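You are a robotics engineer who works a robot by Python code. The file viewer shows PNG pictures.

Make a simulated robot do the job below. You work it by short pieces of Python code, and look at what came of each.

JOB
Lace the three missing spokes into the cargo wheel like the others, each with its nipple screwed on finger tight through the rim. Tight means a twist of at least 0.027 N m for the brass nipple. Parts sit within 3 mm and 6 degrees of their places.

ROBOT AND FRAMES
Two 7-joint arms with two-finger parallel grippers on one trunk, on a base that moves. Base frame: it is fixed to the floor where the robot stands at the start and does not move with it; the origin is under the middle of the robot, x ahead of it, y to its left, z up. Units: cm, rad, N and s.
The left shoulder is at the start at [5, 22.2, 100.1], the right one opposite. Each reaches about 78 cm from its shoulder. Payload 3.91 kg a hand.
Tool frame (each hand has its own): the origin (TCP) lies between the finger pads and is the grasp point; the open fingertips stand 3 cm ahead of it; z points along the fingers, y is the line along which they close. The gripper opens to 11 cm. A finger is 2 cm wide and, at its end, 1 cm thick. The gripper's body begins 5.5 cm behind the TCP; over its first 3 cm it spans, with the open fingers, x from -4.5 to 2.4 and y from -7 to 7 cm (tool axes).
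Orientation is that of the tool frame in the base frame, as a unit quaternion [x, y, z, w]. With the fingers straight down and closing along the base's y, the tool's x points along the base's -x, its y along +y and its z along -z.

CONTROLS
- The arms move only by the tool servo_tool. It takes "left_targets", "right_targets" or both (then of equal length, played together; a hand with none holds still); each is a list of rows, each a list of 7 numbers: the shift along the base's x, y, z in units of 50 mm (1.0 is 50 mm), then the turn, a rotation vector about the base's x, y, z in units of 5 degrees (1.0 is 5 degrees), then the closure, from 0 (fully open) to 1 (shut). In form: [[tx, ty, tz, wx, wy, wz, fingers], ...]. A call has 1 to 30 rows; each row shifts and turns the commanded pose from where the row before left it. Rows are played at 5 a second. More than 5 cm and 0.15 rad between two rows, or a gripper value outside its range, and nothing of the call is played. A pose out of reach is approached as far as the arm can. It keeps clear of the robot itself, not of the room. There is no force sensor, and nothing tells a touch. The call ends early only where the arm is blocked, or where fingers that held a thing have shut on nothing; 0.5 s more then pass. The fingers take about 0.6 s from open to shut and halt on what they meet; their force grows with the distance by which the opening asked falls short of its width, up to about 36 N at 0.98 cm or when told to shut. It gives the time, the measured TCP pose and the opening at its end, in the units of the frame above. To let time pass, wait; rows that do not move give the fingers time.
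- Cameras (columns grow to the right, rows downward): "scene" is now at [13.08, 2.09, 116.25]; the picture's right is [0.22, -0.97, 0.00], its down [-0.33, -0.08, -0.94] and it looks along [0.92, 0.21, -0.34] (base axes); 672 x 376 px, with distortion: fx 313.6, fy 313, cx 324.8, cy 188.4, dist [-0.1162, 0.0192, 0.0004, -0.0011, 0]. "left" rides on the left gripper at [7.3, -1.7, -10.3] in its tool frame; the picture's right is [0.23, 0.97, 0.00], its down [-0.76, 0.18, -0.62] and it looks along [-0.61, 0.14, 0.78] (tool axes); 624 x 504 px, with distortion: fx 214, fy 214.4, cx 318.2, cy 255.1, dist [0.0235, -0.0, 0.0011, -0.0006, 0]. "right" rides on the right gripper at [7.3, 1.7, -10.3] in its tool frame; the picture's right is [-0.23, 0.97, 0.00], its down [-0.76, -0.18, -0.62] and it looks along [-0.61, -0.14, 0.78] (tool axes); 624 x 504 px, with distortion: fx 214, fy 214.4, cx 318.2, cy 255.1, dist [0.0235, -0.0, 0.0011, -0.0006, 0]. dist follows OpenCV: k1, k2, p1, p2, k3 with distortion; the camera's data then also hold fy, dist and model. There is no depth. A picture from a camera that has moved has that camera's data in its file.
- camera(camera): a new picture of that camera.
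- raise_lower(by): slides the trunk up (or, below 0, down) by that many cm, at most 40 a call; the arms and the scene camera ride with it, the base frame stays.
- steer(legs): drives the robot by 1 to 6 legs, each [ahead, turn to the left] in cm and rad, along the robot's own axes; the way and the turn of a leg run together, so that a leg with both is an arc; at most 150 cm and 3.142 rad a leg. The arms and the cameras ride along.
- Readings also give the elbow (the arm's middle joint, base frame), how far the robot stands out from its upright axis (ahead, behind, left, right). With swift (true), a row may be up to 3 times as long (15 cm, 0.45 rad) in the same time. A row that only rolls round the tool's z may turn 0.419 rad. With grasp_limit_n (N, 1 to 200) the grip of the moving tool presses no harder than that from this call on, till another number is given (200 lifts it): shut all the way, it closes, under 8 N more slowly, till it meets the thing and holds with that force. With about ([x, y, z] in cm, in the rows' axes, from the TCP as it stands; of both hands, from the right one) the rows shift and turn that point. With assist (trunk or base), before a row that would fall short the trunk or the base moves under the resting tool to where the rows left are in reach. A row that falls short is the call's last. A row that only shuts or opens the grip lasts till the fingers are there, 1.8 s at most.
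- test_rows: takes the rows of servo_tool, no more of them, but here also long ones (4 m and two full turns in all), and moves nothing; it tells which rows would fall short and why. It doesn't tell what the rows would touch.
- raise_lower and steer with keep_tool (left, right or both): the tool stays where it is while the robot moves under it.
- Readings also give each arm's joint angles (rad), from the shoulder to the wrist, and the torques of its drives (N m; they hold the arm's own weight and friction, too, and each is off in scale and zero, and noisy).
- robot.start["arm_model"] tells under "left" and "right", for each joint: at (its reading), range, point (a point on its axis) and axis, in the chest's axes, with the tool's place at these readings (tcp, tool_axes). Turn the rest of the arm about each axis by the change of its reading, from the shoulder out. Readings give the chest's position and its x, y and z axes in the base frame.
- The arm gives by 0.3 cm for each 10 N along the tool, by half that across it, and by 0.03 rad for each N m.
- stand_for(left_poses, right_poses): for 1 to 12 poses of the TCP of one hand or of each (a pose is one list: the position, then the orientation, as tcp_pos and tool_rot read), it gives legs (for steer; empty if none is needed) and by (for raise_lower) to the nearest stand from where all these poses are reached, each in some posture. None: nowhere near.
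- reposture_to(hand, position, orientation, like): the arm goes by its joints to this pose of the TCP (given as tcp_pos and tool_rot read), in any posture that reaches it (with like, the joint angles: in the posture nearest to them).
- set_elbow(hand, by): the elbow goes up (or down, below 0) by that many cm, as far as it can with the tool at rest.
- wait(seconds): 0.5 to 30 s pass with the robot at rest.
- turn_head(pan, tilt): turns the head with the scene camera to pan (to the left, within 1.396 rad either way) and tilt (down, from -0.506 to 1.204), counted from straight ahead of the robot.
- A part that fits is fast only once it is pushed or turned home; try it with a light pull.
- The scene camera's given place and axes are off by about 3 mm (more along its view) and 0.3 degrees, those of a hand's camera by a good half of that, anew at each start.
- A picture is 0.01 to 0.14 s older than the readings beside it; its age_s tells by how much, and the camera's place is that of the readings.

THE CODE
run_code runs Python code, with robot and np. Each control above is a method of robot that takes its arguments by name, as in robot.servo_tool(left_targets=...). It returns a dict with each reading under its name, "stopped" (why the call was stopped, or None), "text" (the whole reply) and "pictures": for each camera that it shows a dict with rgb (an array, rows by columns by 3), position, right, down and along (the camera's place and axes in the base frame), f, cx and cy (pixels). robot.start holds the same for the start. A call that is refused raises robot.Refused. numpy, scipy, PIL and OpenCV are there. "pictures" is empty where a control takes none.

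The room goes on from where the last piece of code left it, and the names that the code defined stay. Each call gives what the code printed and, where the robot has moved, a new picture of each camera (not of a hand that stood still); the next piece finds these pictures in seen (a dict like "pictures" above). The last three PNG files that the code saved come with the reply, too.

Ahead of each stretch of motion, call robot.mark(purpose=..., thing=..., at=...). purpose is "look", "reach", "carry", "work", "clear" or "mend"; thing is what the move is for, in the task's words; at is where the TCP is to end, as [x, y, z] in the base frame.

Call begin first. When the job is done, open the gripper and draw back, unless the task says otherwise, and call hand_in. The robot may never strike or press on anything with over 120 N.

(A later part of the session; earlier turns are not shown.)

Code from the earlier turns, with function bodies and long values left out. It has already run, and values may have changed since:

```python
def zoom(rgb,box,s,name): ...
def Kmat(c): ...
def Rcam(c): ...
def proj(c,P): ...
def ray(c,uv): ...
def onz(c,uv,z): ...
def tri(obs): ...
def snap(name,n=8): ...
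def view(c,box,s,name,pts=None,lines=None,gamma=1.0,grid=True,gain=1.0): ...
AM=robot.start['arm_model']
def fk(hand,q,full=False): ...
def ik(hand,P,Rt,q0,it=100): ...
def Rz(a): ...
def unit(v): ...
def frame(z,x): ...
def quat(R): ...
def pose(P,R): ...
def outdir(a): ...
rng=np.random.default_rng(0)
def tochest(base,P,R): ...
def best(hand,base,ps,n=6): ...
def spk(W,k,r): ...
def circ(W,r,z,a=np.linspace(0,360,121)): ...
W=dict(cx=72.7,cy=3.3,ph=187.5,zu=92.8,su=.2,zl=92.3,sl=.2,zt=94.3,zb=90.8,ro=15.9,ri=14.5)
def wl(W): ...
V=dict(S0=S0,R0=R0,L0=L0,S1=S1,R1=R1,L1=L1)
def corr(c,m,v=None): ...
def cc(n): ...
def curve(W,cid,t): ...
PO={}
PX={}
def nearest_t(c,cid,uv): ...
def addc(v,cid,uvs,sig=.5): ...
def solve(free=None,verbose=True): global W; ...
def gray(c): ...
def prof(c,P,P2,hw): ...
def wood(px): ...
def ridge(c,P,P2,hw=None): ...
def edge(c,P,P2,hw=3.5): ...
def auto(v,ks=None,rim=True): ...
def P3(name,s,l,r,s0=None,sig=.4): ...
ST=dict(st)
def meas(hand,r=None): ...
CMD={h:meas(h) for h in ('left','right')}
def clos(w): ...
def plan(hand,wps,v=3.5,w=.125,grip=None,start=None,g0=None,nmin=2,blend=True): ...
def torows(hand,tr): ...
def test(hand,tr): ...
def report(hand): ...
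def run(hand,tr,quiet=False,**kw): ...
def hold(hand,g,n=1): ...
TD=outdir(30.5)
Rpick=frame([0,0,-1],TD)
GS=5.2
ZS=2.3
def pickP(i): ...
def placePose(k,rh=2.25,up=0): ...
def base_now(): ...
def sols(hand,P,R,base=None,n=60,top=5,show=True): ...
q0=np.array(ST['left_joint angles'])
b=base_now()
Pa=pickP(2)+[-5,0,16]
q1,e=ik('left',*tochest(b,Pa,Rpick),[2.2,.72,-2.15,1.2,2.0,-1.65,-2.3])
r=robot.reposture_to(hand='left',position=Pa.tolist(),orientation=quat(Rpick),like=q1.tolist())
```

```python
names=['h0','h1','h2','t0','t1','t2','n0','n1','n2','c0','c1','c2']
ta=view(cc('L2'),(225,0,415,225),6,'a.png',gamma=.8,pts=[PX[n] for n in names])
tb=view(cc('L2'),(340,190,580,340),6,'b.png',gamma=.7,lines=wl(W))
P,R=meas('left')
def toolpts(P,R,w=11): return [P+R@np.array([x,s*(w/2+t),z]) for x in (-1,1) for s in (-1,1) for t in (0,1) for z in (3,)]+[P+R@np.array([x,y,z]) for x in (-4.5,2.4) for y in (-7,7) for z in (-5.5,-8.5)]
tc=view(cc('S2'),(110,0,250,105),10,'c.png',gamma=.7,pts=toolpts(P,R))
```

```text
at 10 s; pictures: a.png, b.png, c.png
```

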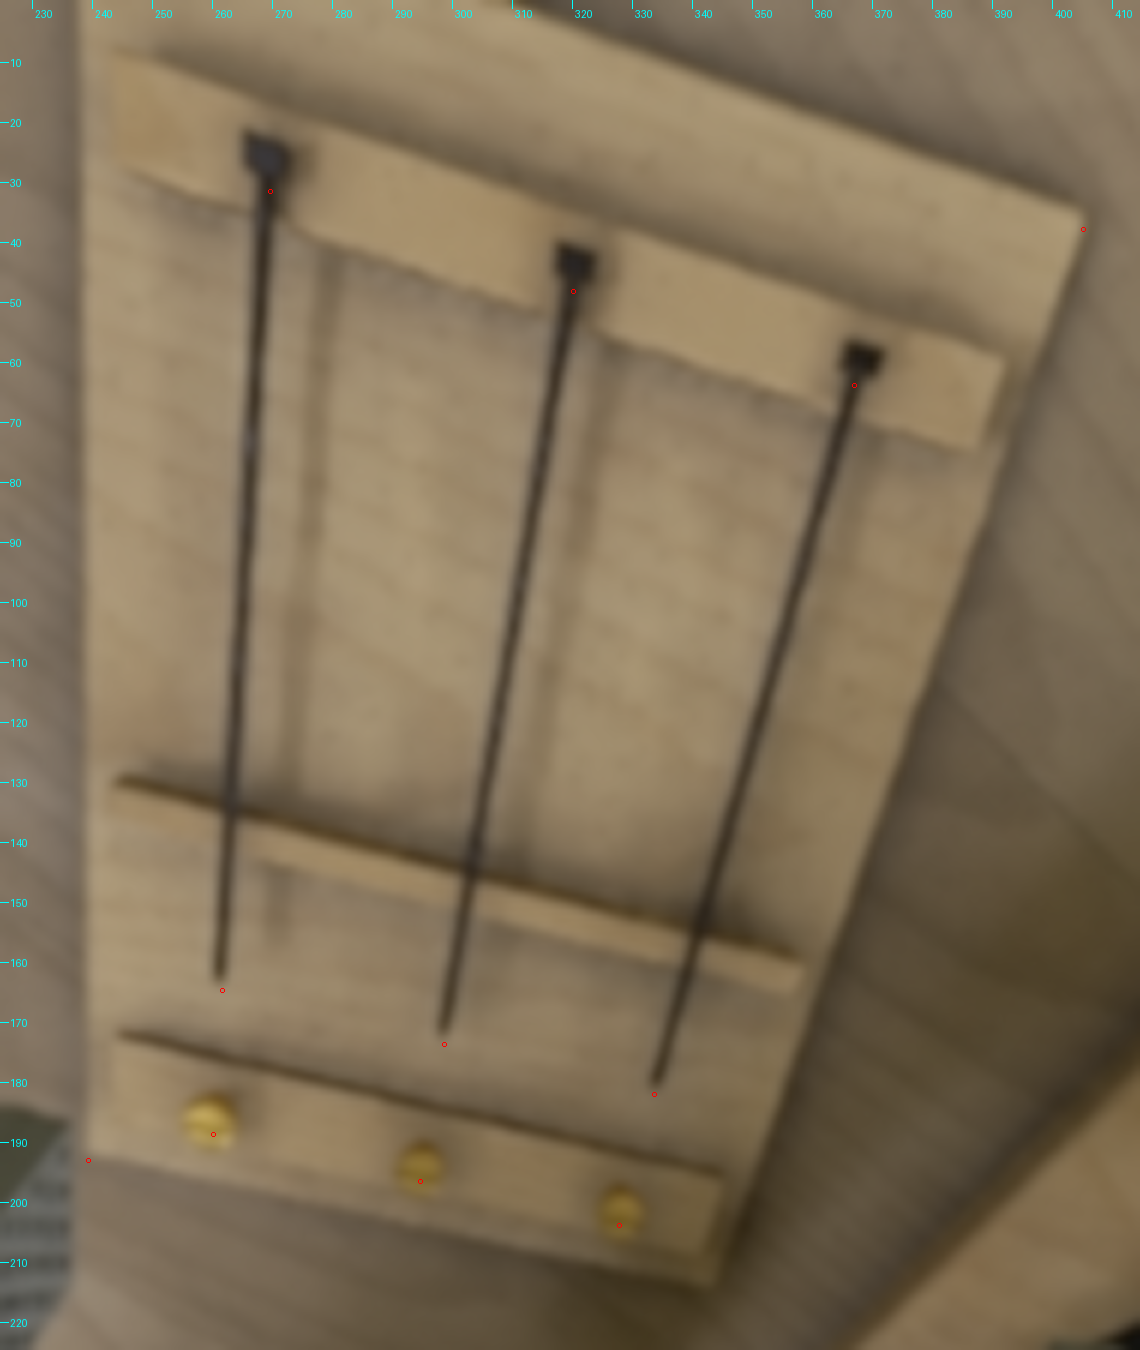

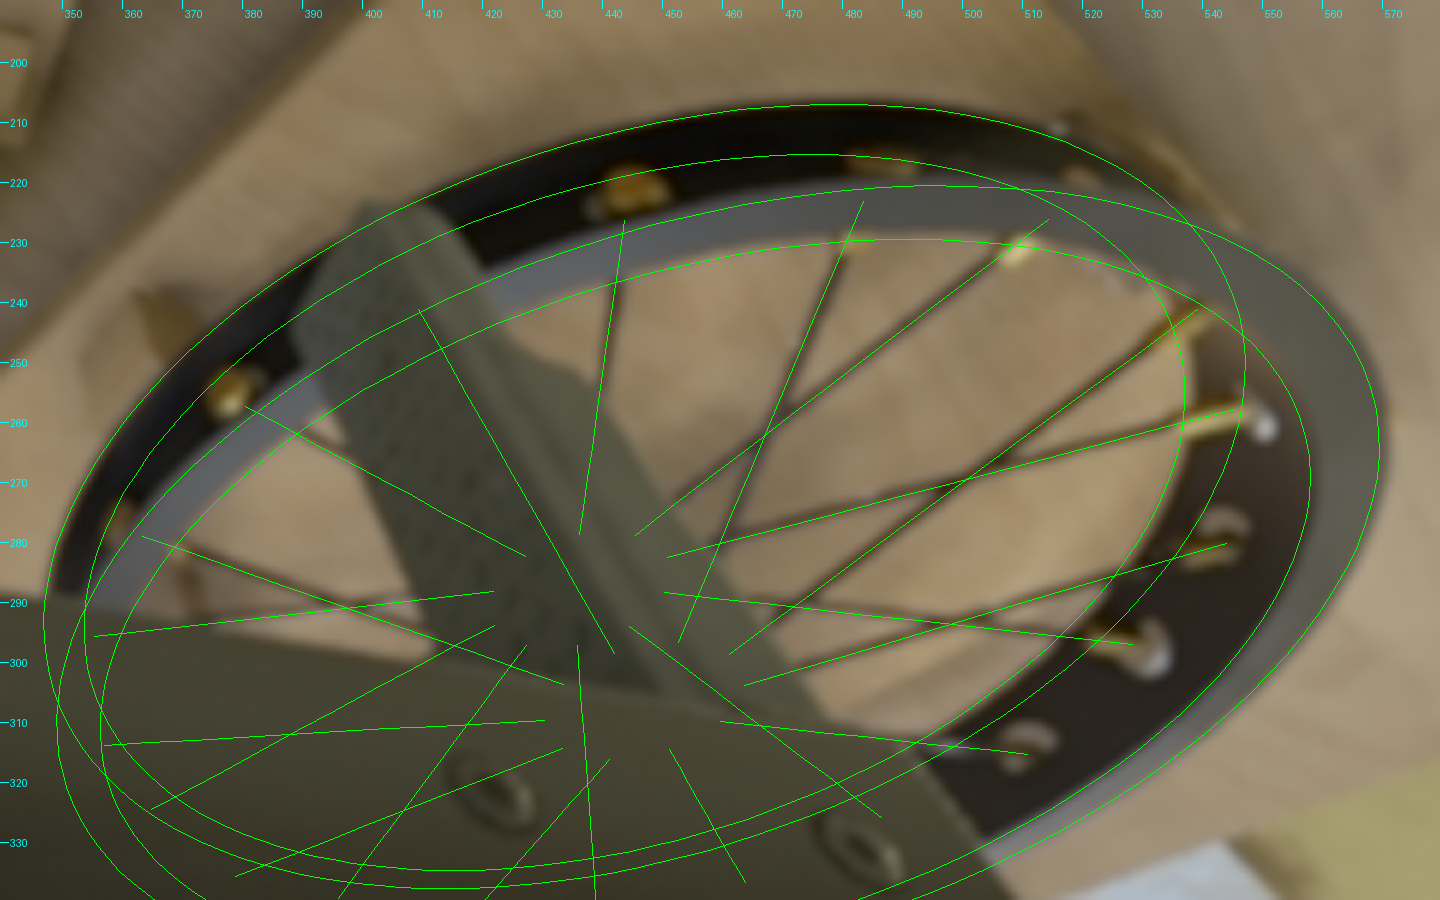

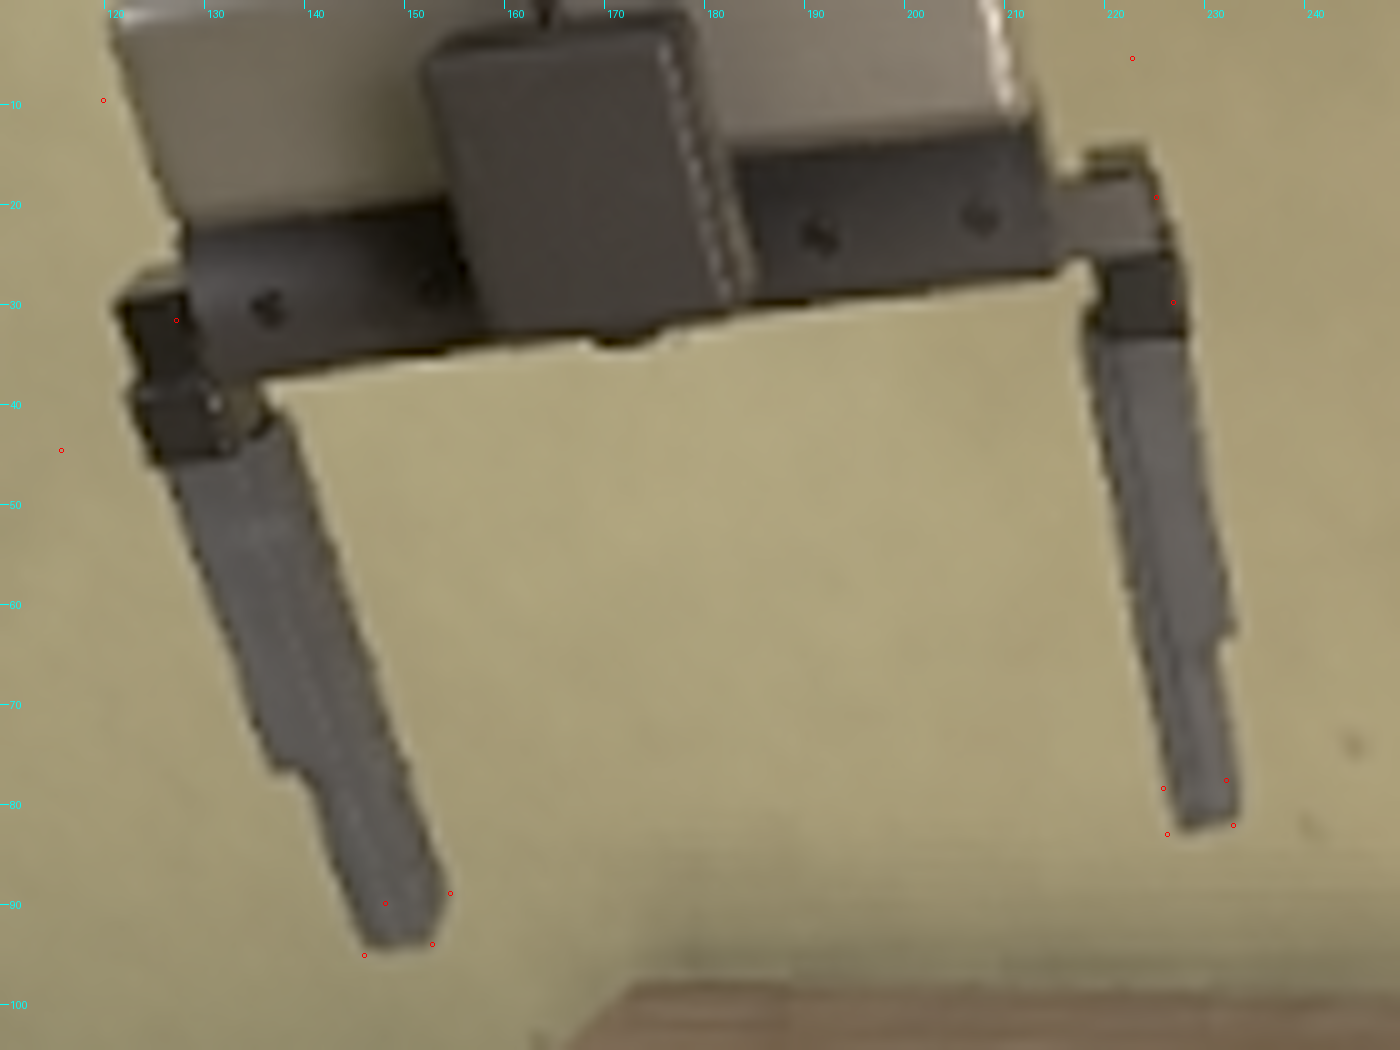

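```python
for n,p,s in [('h0',(267,157),.4),('h1',(575,263),.4),('h2',(862,360),.4),('t0',(220,981),.5),('t1',(443,1035),.5),('t2',(656,1087),.5),('n0',(210,1123),.5),('n1',(421,1170),.5),('n2',(622,1212),.5),('c2',(1088,213),.7)]:
    PO[n].append(('L2',ta(*p),s))
auto('L2',ks=[7,8,9,10,11,12,13]);auto('S2');auto('R2')
PO.pop('axle');PO['bR']=PO['bR'][:2]
solve()
for k,v in PX.items():
    if k in PO: print(k,v,[np.round(proj(cc(o[0]),v)[0]-o[1],1).tolist() for o in PO[k]])
P,R=meas('left')
def fingerlines(P,R,w):
    L=[]
    for s in (-1,1):
        y=s*w/2;L.append([P+R@np.array(p) for p in [(1,y,-4),(1,y,3),(-1,y,3),(-1,y,-4)]]);L.append([P+R@np.array(p) for p in [(1,y,3),(1,y+s,3),(1,y+s,0)]])
    return L
ta=view(cc('L2'),(140,165,270,280),10,'a.png',gamma=.7,lines=fingerlines(P,R,11))
tb=view(cc('L2'),(370,205,500,320),10,'b.png',gamma=.7,lines=fingerlines(P,R,11))
tc=view(cc('S2'),(110,0,250,105),10,'c.png',gamma=.7,lines=fingerlines(P,R,11))
print(R.T@(V['L2']['position']-P),R.T@Rcam(V['L2']).T)
```

```text
S1 245 rms 0.33 med 0.09 [ 0.   -0.    0.   -0.01 -0.01  0.04]
R1 279 rms 0.28 med 0.07 [ 0.01  0.   -0.   -0.03  0.01  0.  ]
L1 134 rms 0.35 med 0.1 [-0.01  0.02 -0.02 -0.01  0.01  0.02]
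S0 131 rms 0.46 med 0.17 [ 0.   -0.01 -0.01  0.    0.   -0.06]
R0 86 rms 0.12 med 0.07 [-0.01 -0.02  0.01  0.05 -0.04 -0.02]
L2 106 rms 0.58 med 0.15 [ 0.   -0.01  0.02  0.   -0.   -0.03]
S2 246 rms 0.34 med 0.07 [-0.01  0.01  0.01  0.01  0.    0.03]
R2 271 rms 0.28 med 0.07 [ 0.    0.01 -0.01 -0.03  0.02 -0.  ]
{'cx': (71.783, 0.057), 'cy': (4.015, 0.07), 'ph': (187.786, 0.09), 'zu': (93.173, 0.112), 'su': (0.149, 0.002), 'zl': (92.877, 0.114), 'sl': (0.148, 0.002), 'zt': (94.804, 0.113), 'zb': (91.259, 0.113), 'ro': (15.756, 0.035), 'ri': (14.55, 0.033)}
{'S': array([-0.14, -0.15,  0.54,  0.04, -0.21,  0.18]), 'R': array([ 0.05, -0.13,  0.01, -0.08, -0.03, -0.18]), 'L': array([-0.04,  0.19,  0.06, -0.05,  0.03, -0.11])}
gL [61.91  9.26 94.03] [[0.2, -0.2], [-0.0, -0.9], [0.0, 0.1]]
bR [ 57.4  -14.99  87.8 ] [[-0.1, -0.0], [-0.1, -0.0]]
h0 [77.37 44.51 88.53] [[-0.1, 0.1], [0.0, 0.3], [0.1, 0.1], [-0.1, 0.2], [0.2, 0.1]]
h1 [79.81 40.39 88.5 ] [[0.1, 0.0], [-0.0, 0.2], [0.1, 0.0], [-0.1, 0.2], [-0.0, 0.1]]
h2 [82.24 36.25 88.49] [[0.1, -0.1], [0.0, 0.2], [-0.1, 0.0], [0.0, 0.1], [-0.3, 0.1]]
t0 [66.92 38.36 88.49] [[-0.5, -0.0], [-0.2, -0.1], [-0.1, 0.2], [0.0, -0.1]]
t1 [69.35 34.23 88.47] [[-0.2, -0.1], [-0.0, 0.0], [-0.2, -0.2], [0.0, -0.0]]
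t2 [71.79 30.09 88.47] [[-0.0, -0.2], [-0.1, 0.1], [-0.2, -0.3], [-0.1, -0.1]]
n0 [64.26 36.76 88.64] [[-0.2, -0.0], [0.1, 0.0], [-0.0, 0.0], [0.1, 0.0], [0.2, 0.1]]
n1 [66.69 32.66 88.63] [[-0.1, 0.1], [-0.2, 0.3], [-0.1, 0.1], [-0.0, 0.2], [-0.2, 0.1]]
n2 [69.18 28.53 88.62] [[-0.2, 0.2], [0.1, 0.5], [-0.1, 0.2], [0.2, 0.1], [-0.2, 0.2]]
c0 [60.75 38.45 86.89] [[-0.6, 0.2], [-0.3, 0.5], [-0.2, -0.2]]
c1 [78.03 48.7  86.75] [[-0.2, -0.2], [0.1, -0.0], [-0.3, -0.1]]
c2 [86.1  34.81 86.91] [[-0.1, -0.4], [-0.0, -0.5], [-0.1, 0.0], [0.0, -0.0]]
[  7.11  -1.62 -10.34] [[ 0.22 -0.76 -0.61]
 [ 0.97  0.18  0.14]
 [ 0.   -0.62  0.78]]
at 10 s; pictures: a.png, b.png, c.png
```

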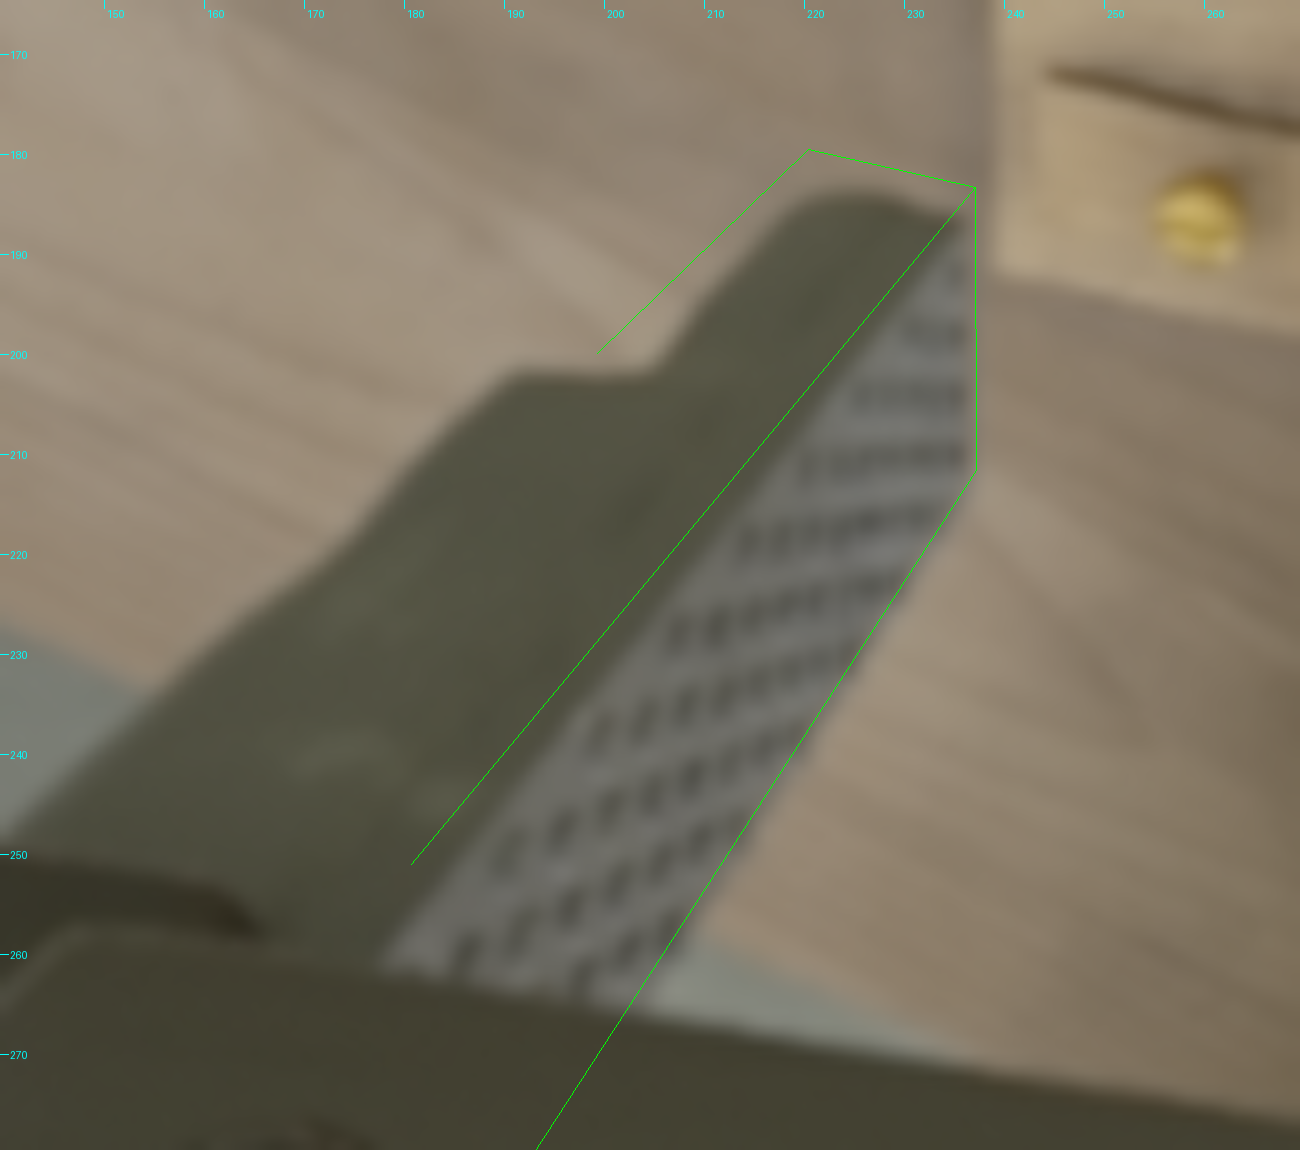

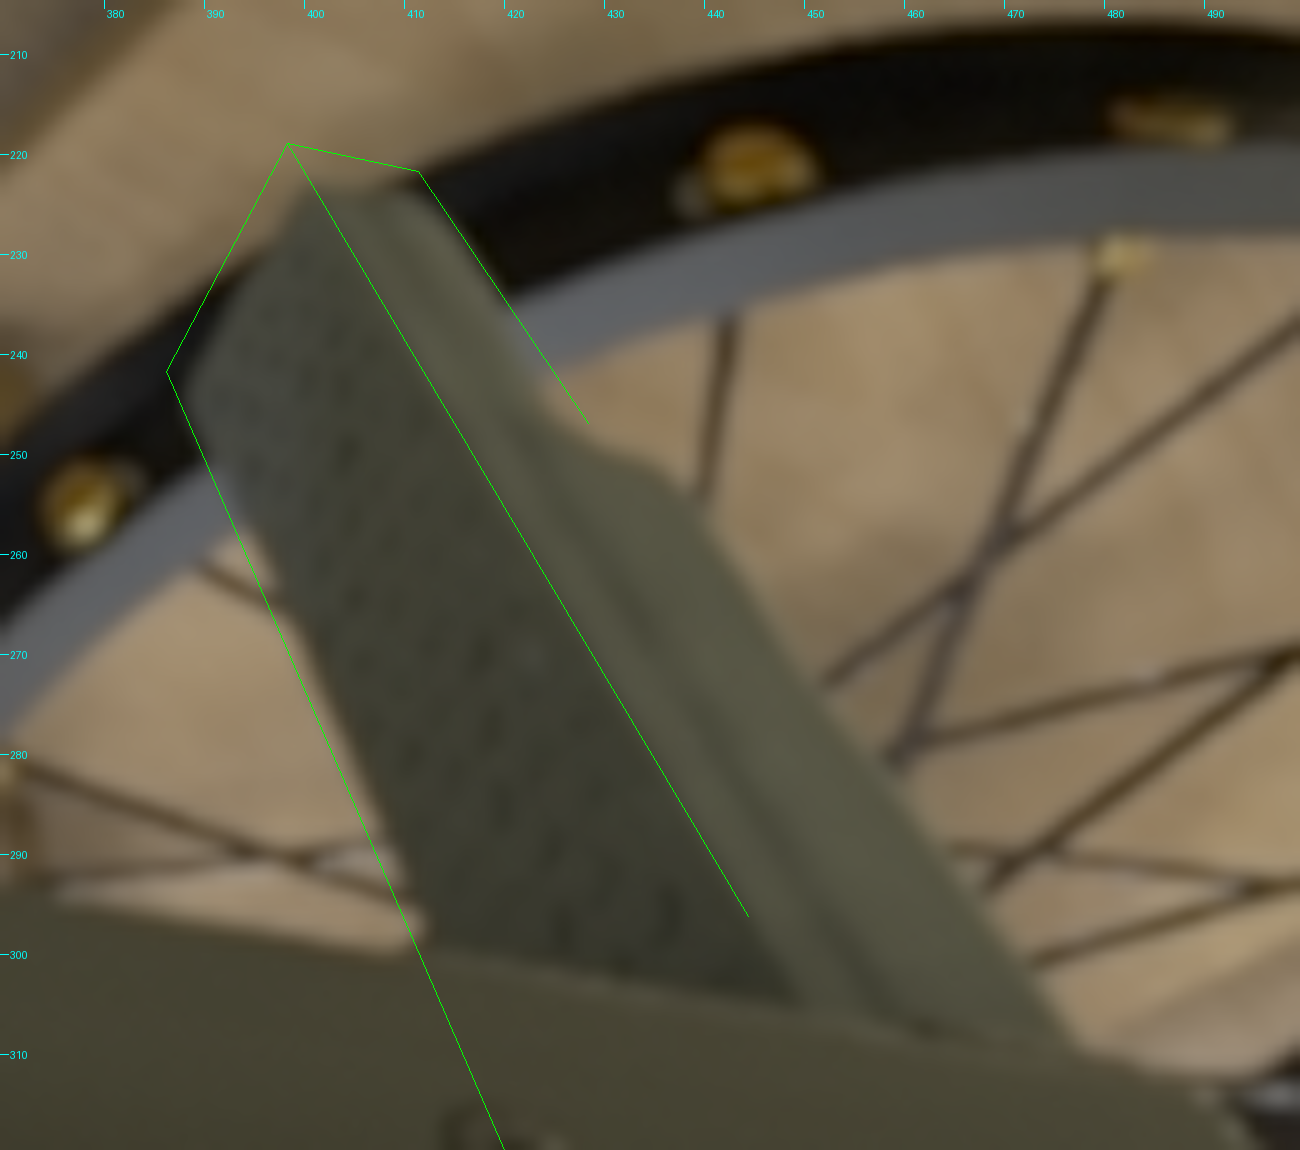

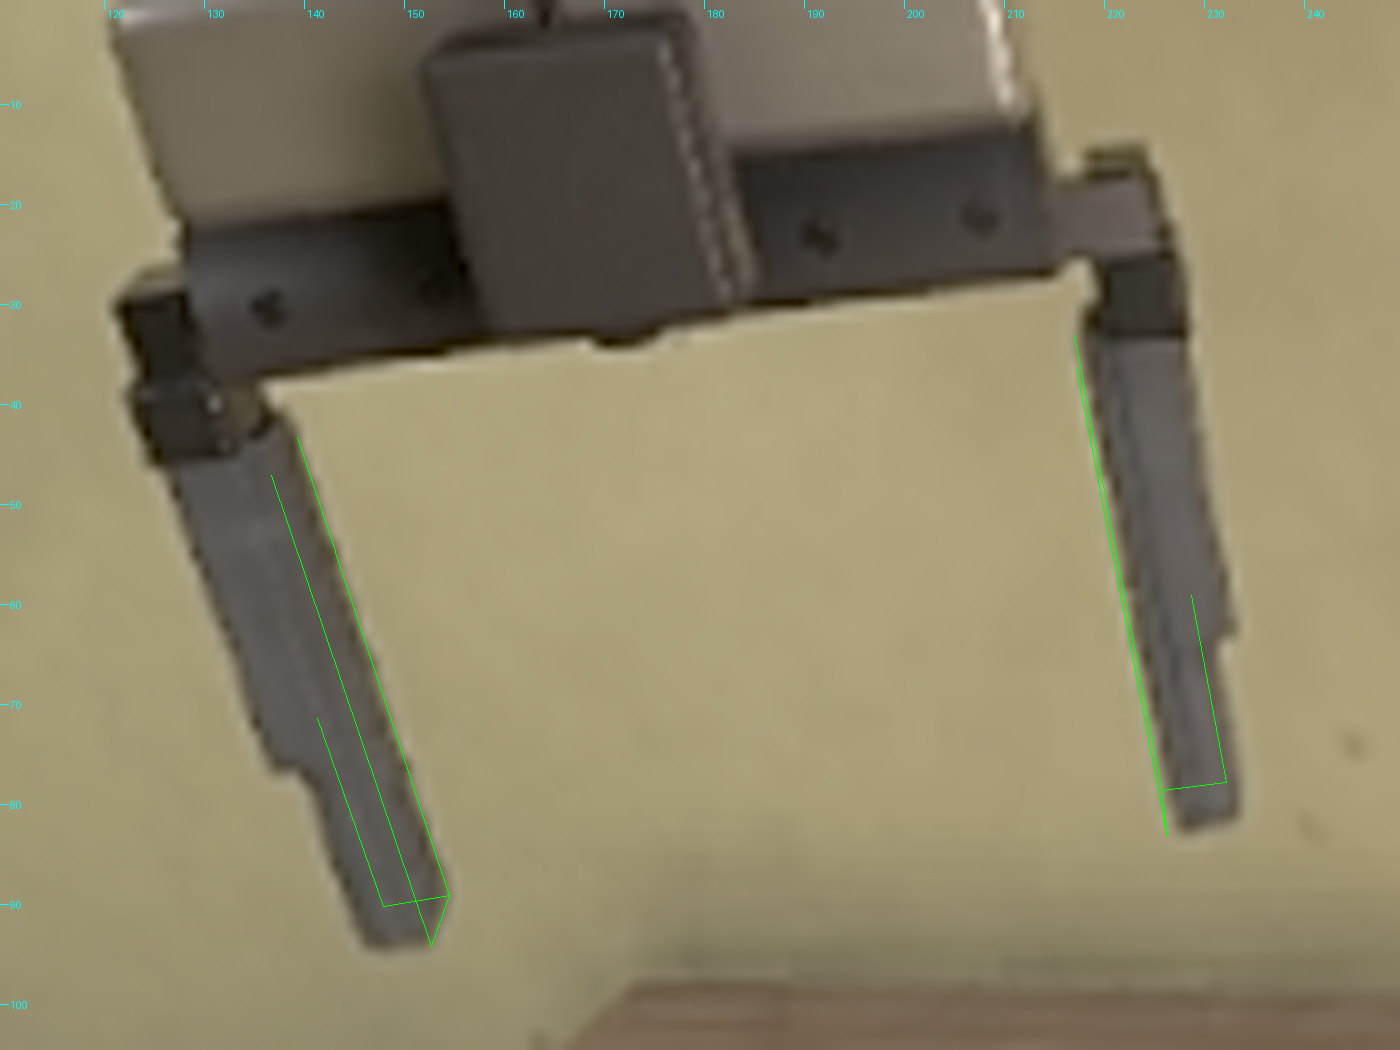

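```python
def pickP(i): h=PX['h%d'%i].copy();h[2]=88.49;return h-GS*TD+[0,0,ZS]
CMD['left']=meas('left')
robot.mark(purpose='reach',thing='first spoke',at=pickP(2).tolist())
run('left',plan('left',[(pickP(2)+[0,0,5],Rpick),(pickP(2),Rpick)],v=2.5,grip=clos(2.6)))
TP={}
def shot(n,k=10):
    V[n]=snap(dict(L='left',R='right',S='scene')[n[0]],k)
    if n[0]!='S':
        h=dict(L='left',R='right')[n[0]];P,R=meas(h);TP[n]=(P,R,CMD[h])
        print(n,'cam in tool',R.T@(V[n]['position']-P))
    return cc(n)
c=shot('L3')
ta=view(c,(180,0,480,300),4,'a.png',gamma=.8,pts=[PX[n] for n in names],lines=fingerlines(*meas('left'),ST['left_grip_width']))
```

```text
left t 12.6 pos [77.79 33.53 90.69] err [ 0.03 -0.08 -0.1 ] rot err [ 0.03 -0.11 -0.37] grip 2.61 
  q [1.792, 0.686, -2.042, 1.042, 1.888, -1.377, -2.33] tau [14.89, -0.71, 4.29, -1.45, -0.04, 0.07, 0.05] elbow [50.09, 39.7, 114.73] chest [21.09, 0.17, 110.17]
L3 cam in tool [  7.1   -1.75 -10.43]
at 13 s; pictures: scene, left, a.png
```

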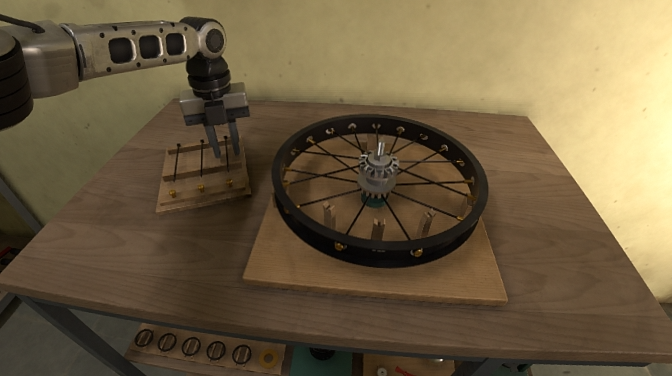

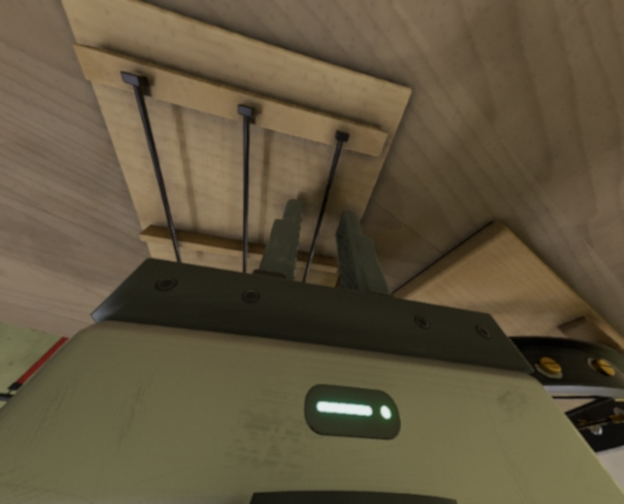

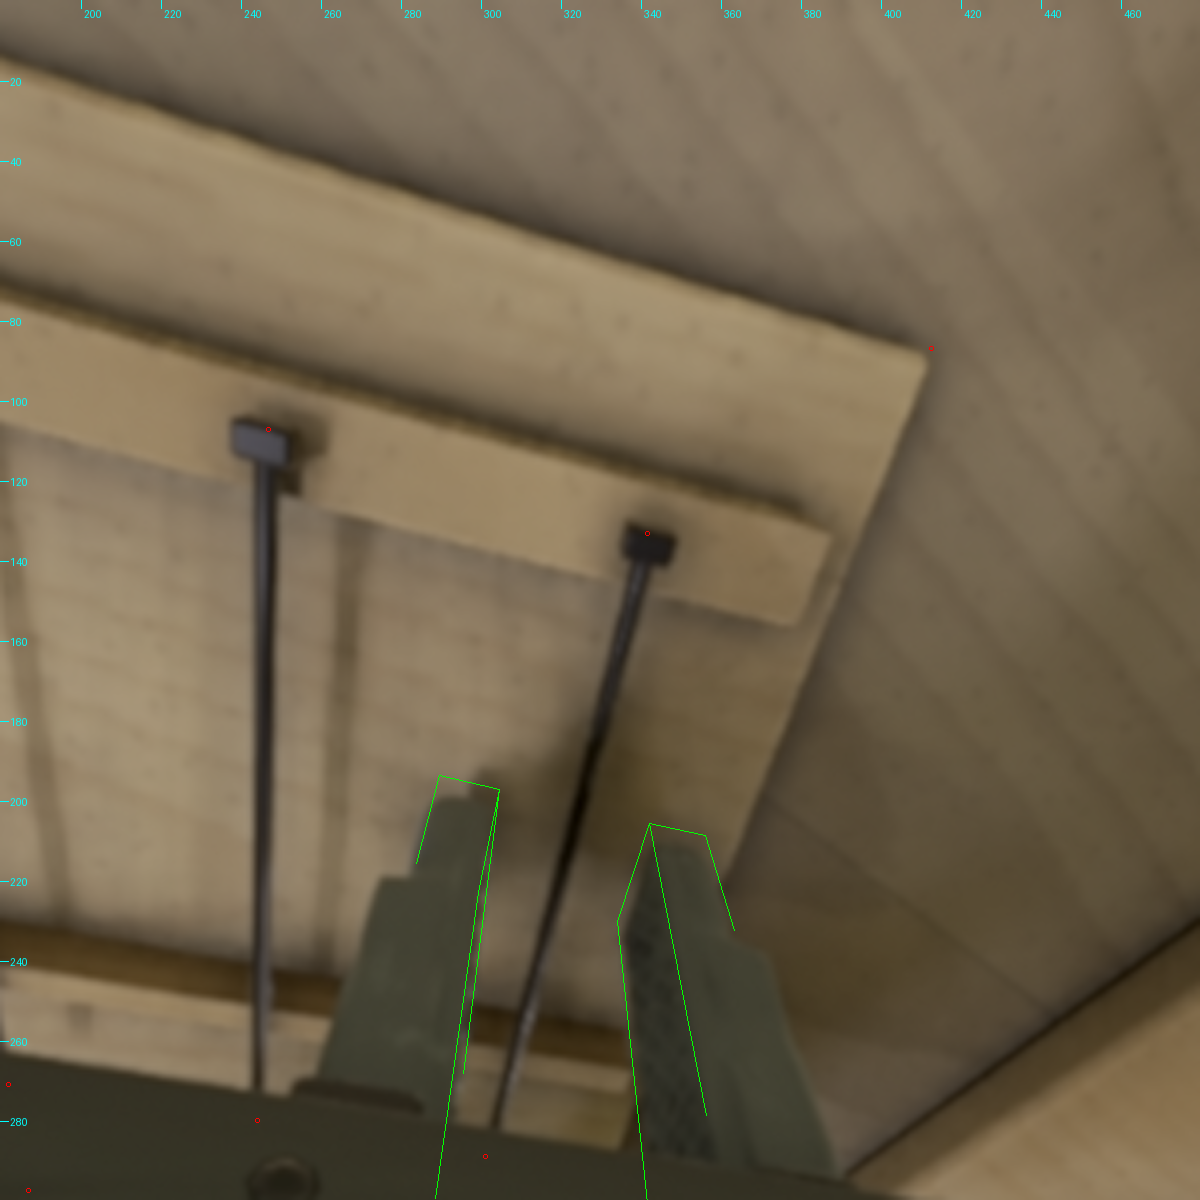

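```python
for n,p,s in [('h1',(263,439),.5),('h2',(649,545),.5),('c2',(930,357),.7)]: PO[n].append(('L3',ta(*p),s))
tb=view(c,(500,320,624,460),9,'b.png',gamma=.6)
robot.mark(purpose='reach',thing='first spoke',at=pickP(2).tolist())
run('left',hold('left',1.0),grasp_limit_n=25)
c=shot('L4')
ta=view(c,(280,110,400,250),9,'a.png',gamma=.7,lines=fingerlines(*meas('left'),ST['left_grip_width']))
```

```text
left t 13.9 pos [77.79 33.55 90.7 ] err [ 0.03 -0.06 -0.09] rot err [ 0.03 -0.11 -0.34] grip 0.16 
  q [1.792, 0.686, -2.042, 1.042, 1.888, -1.377, -2.33] tau [14.24, -1.26, 4.87, -1.98, 0.0, 0.06, -0.02] elbow [50.09, 39.7, 114.73] chest [21.09, 0.17, 110.17]
L4 cam in tool [  7.1   -1.75 -10.43]
at 14 s; pictures: scene, left, b.png, a.png
```

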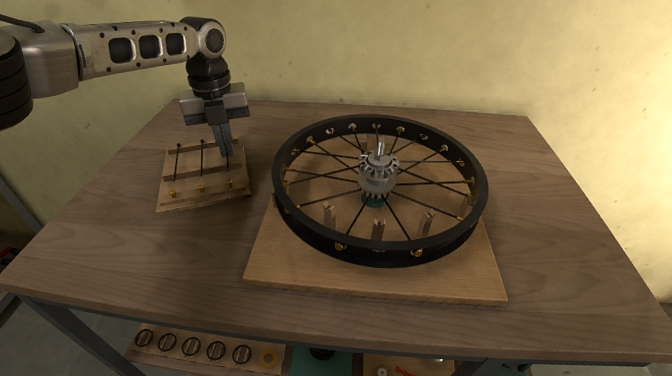

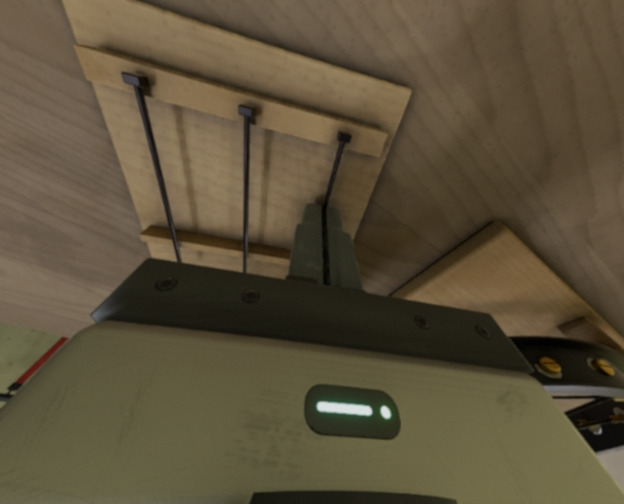

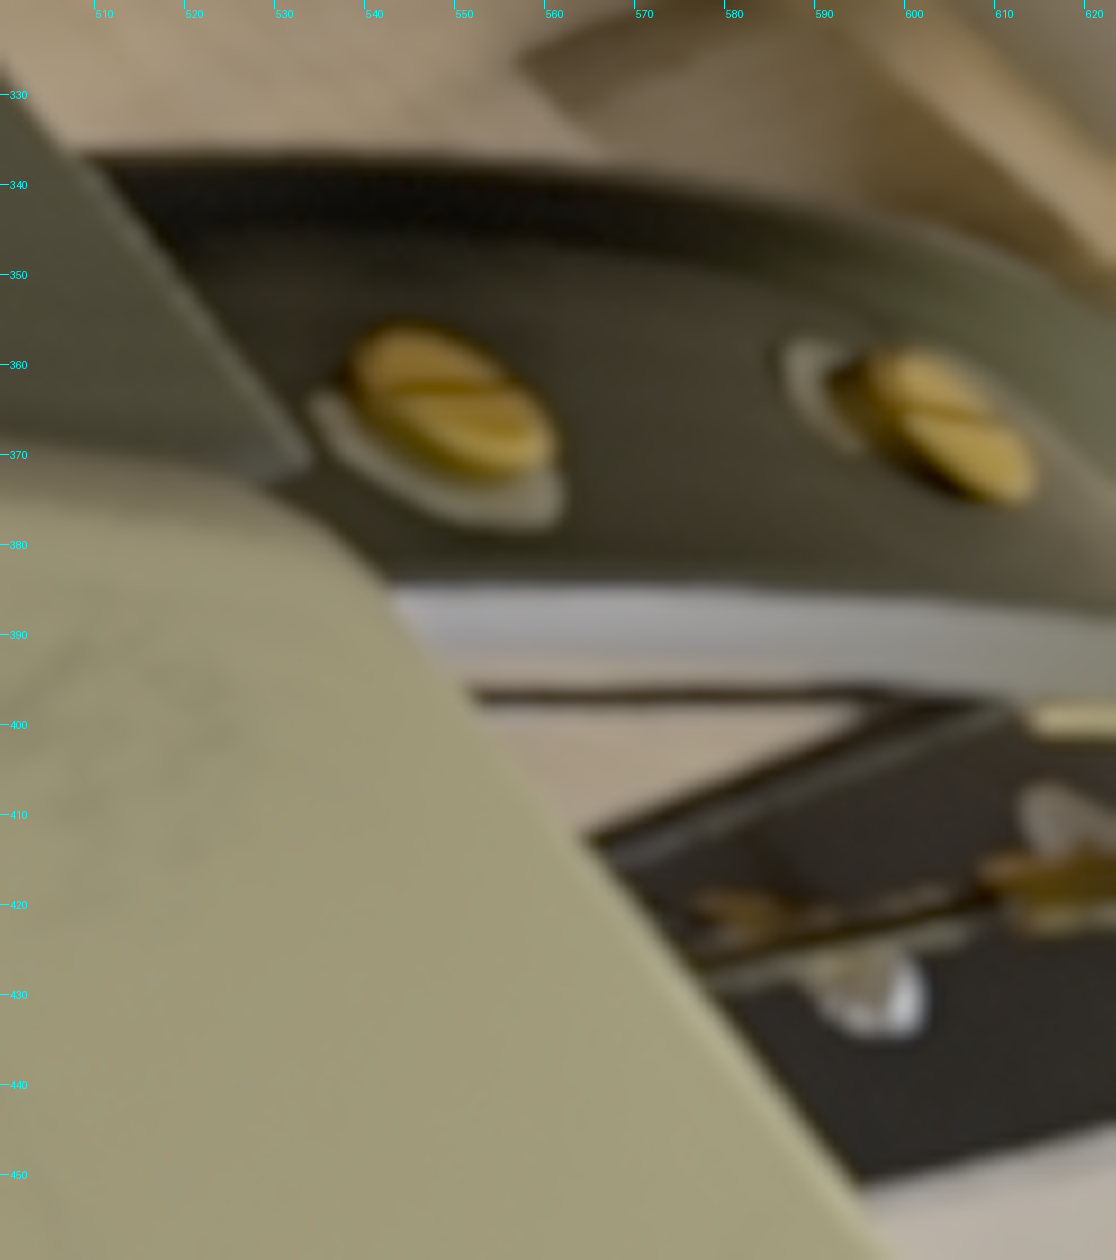

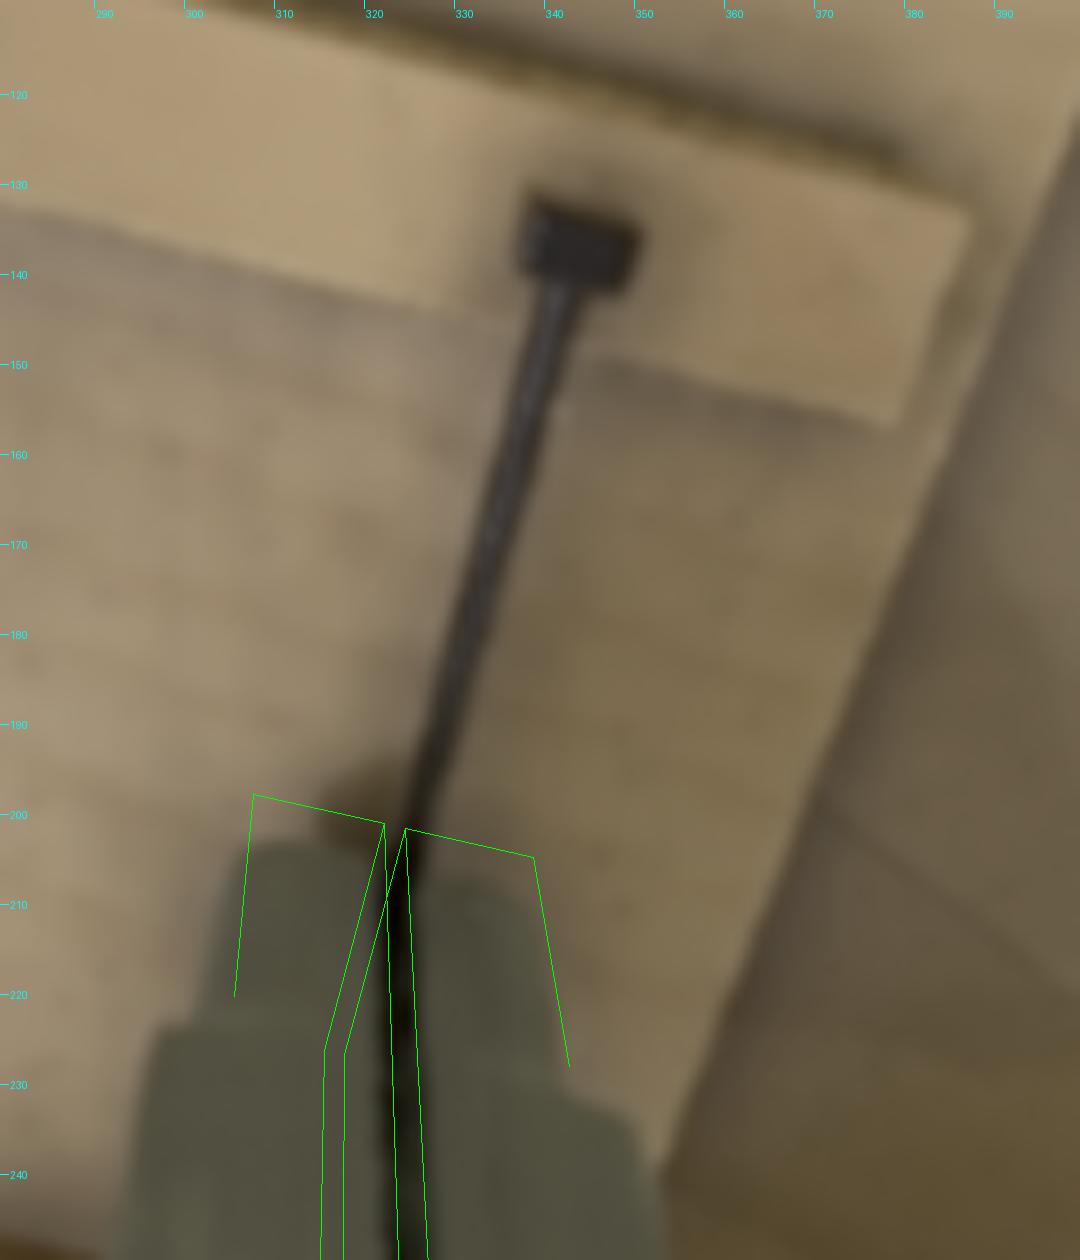

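```python
Pp,Rp=placePose(2,up=2.6)
robot.mark(purpose='carry',thing='first spoke',at=placePose(2)[0].tolist())
tr=plan('left',[(pickP(2)+[0,0,5],Rpick),(pickP(2)+[-4,-5,12],Rpick),(np.array([66,11,104.5]),Rp),(Pp+[-.5,1,4.5],Rp),(Pp,Rp)],v=3.2)
r=robot.test_rows(left_targets=torows('left',tr));print(r['text'])
assert 'every row' in r['text']
run('left',tr)
c=shot('L5');shot('S5');shot('R5')
ta=view(c,(250,40,450,240),6,'a.png',gamma=.8)
tb=view(cc('S5'),(300,120,495,275),7,'b.png',gamma=.7)
```

```text
every row is in reach
left t 17.8 pos [66.12 -1.29 99.26] err [-0.08  0.05  0.08] rot err [ 0.04 -0.27 -0.13] grip 0.18 
  q [2.082, 0.07, -1.965, 1.457, 1.993, -1.382, -1.138] tau [12.75, 2.5, 4.93, -2.77, -0.22, 0.03, 0.01] elbow [52.78, 22.52, 123.99] chest [21.09, 0.18, 110.2]
L5 cam in tool [  7.24  -1.64 -10.33]
R5 cam in tool [  7.35   1.54 -10.31]
at 18 s; pictures: scene, left, a.png, b.png
```

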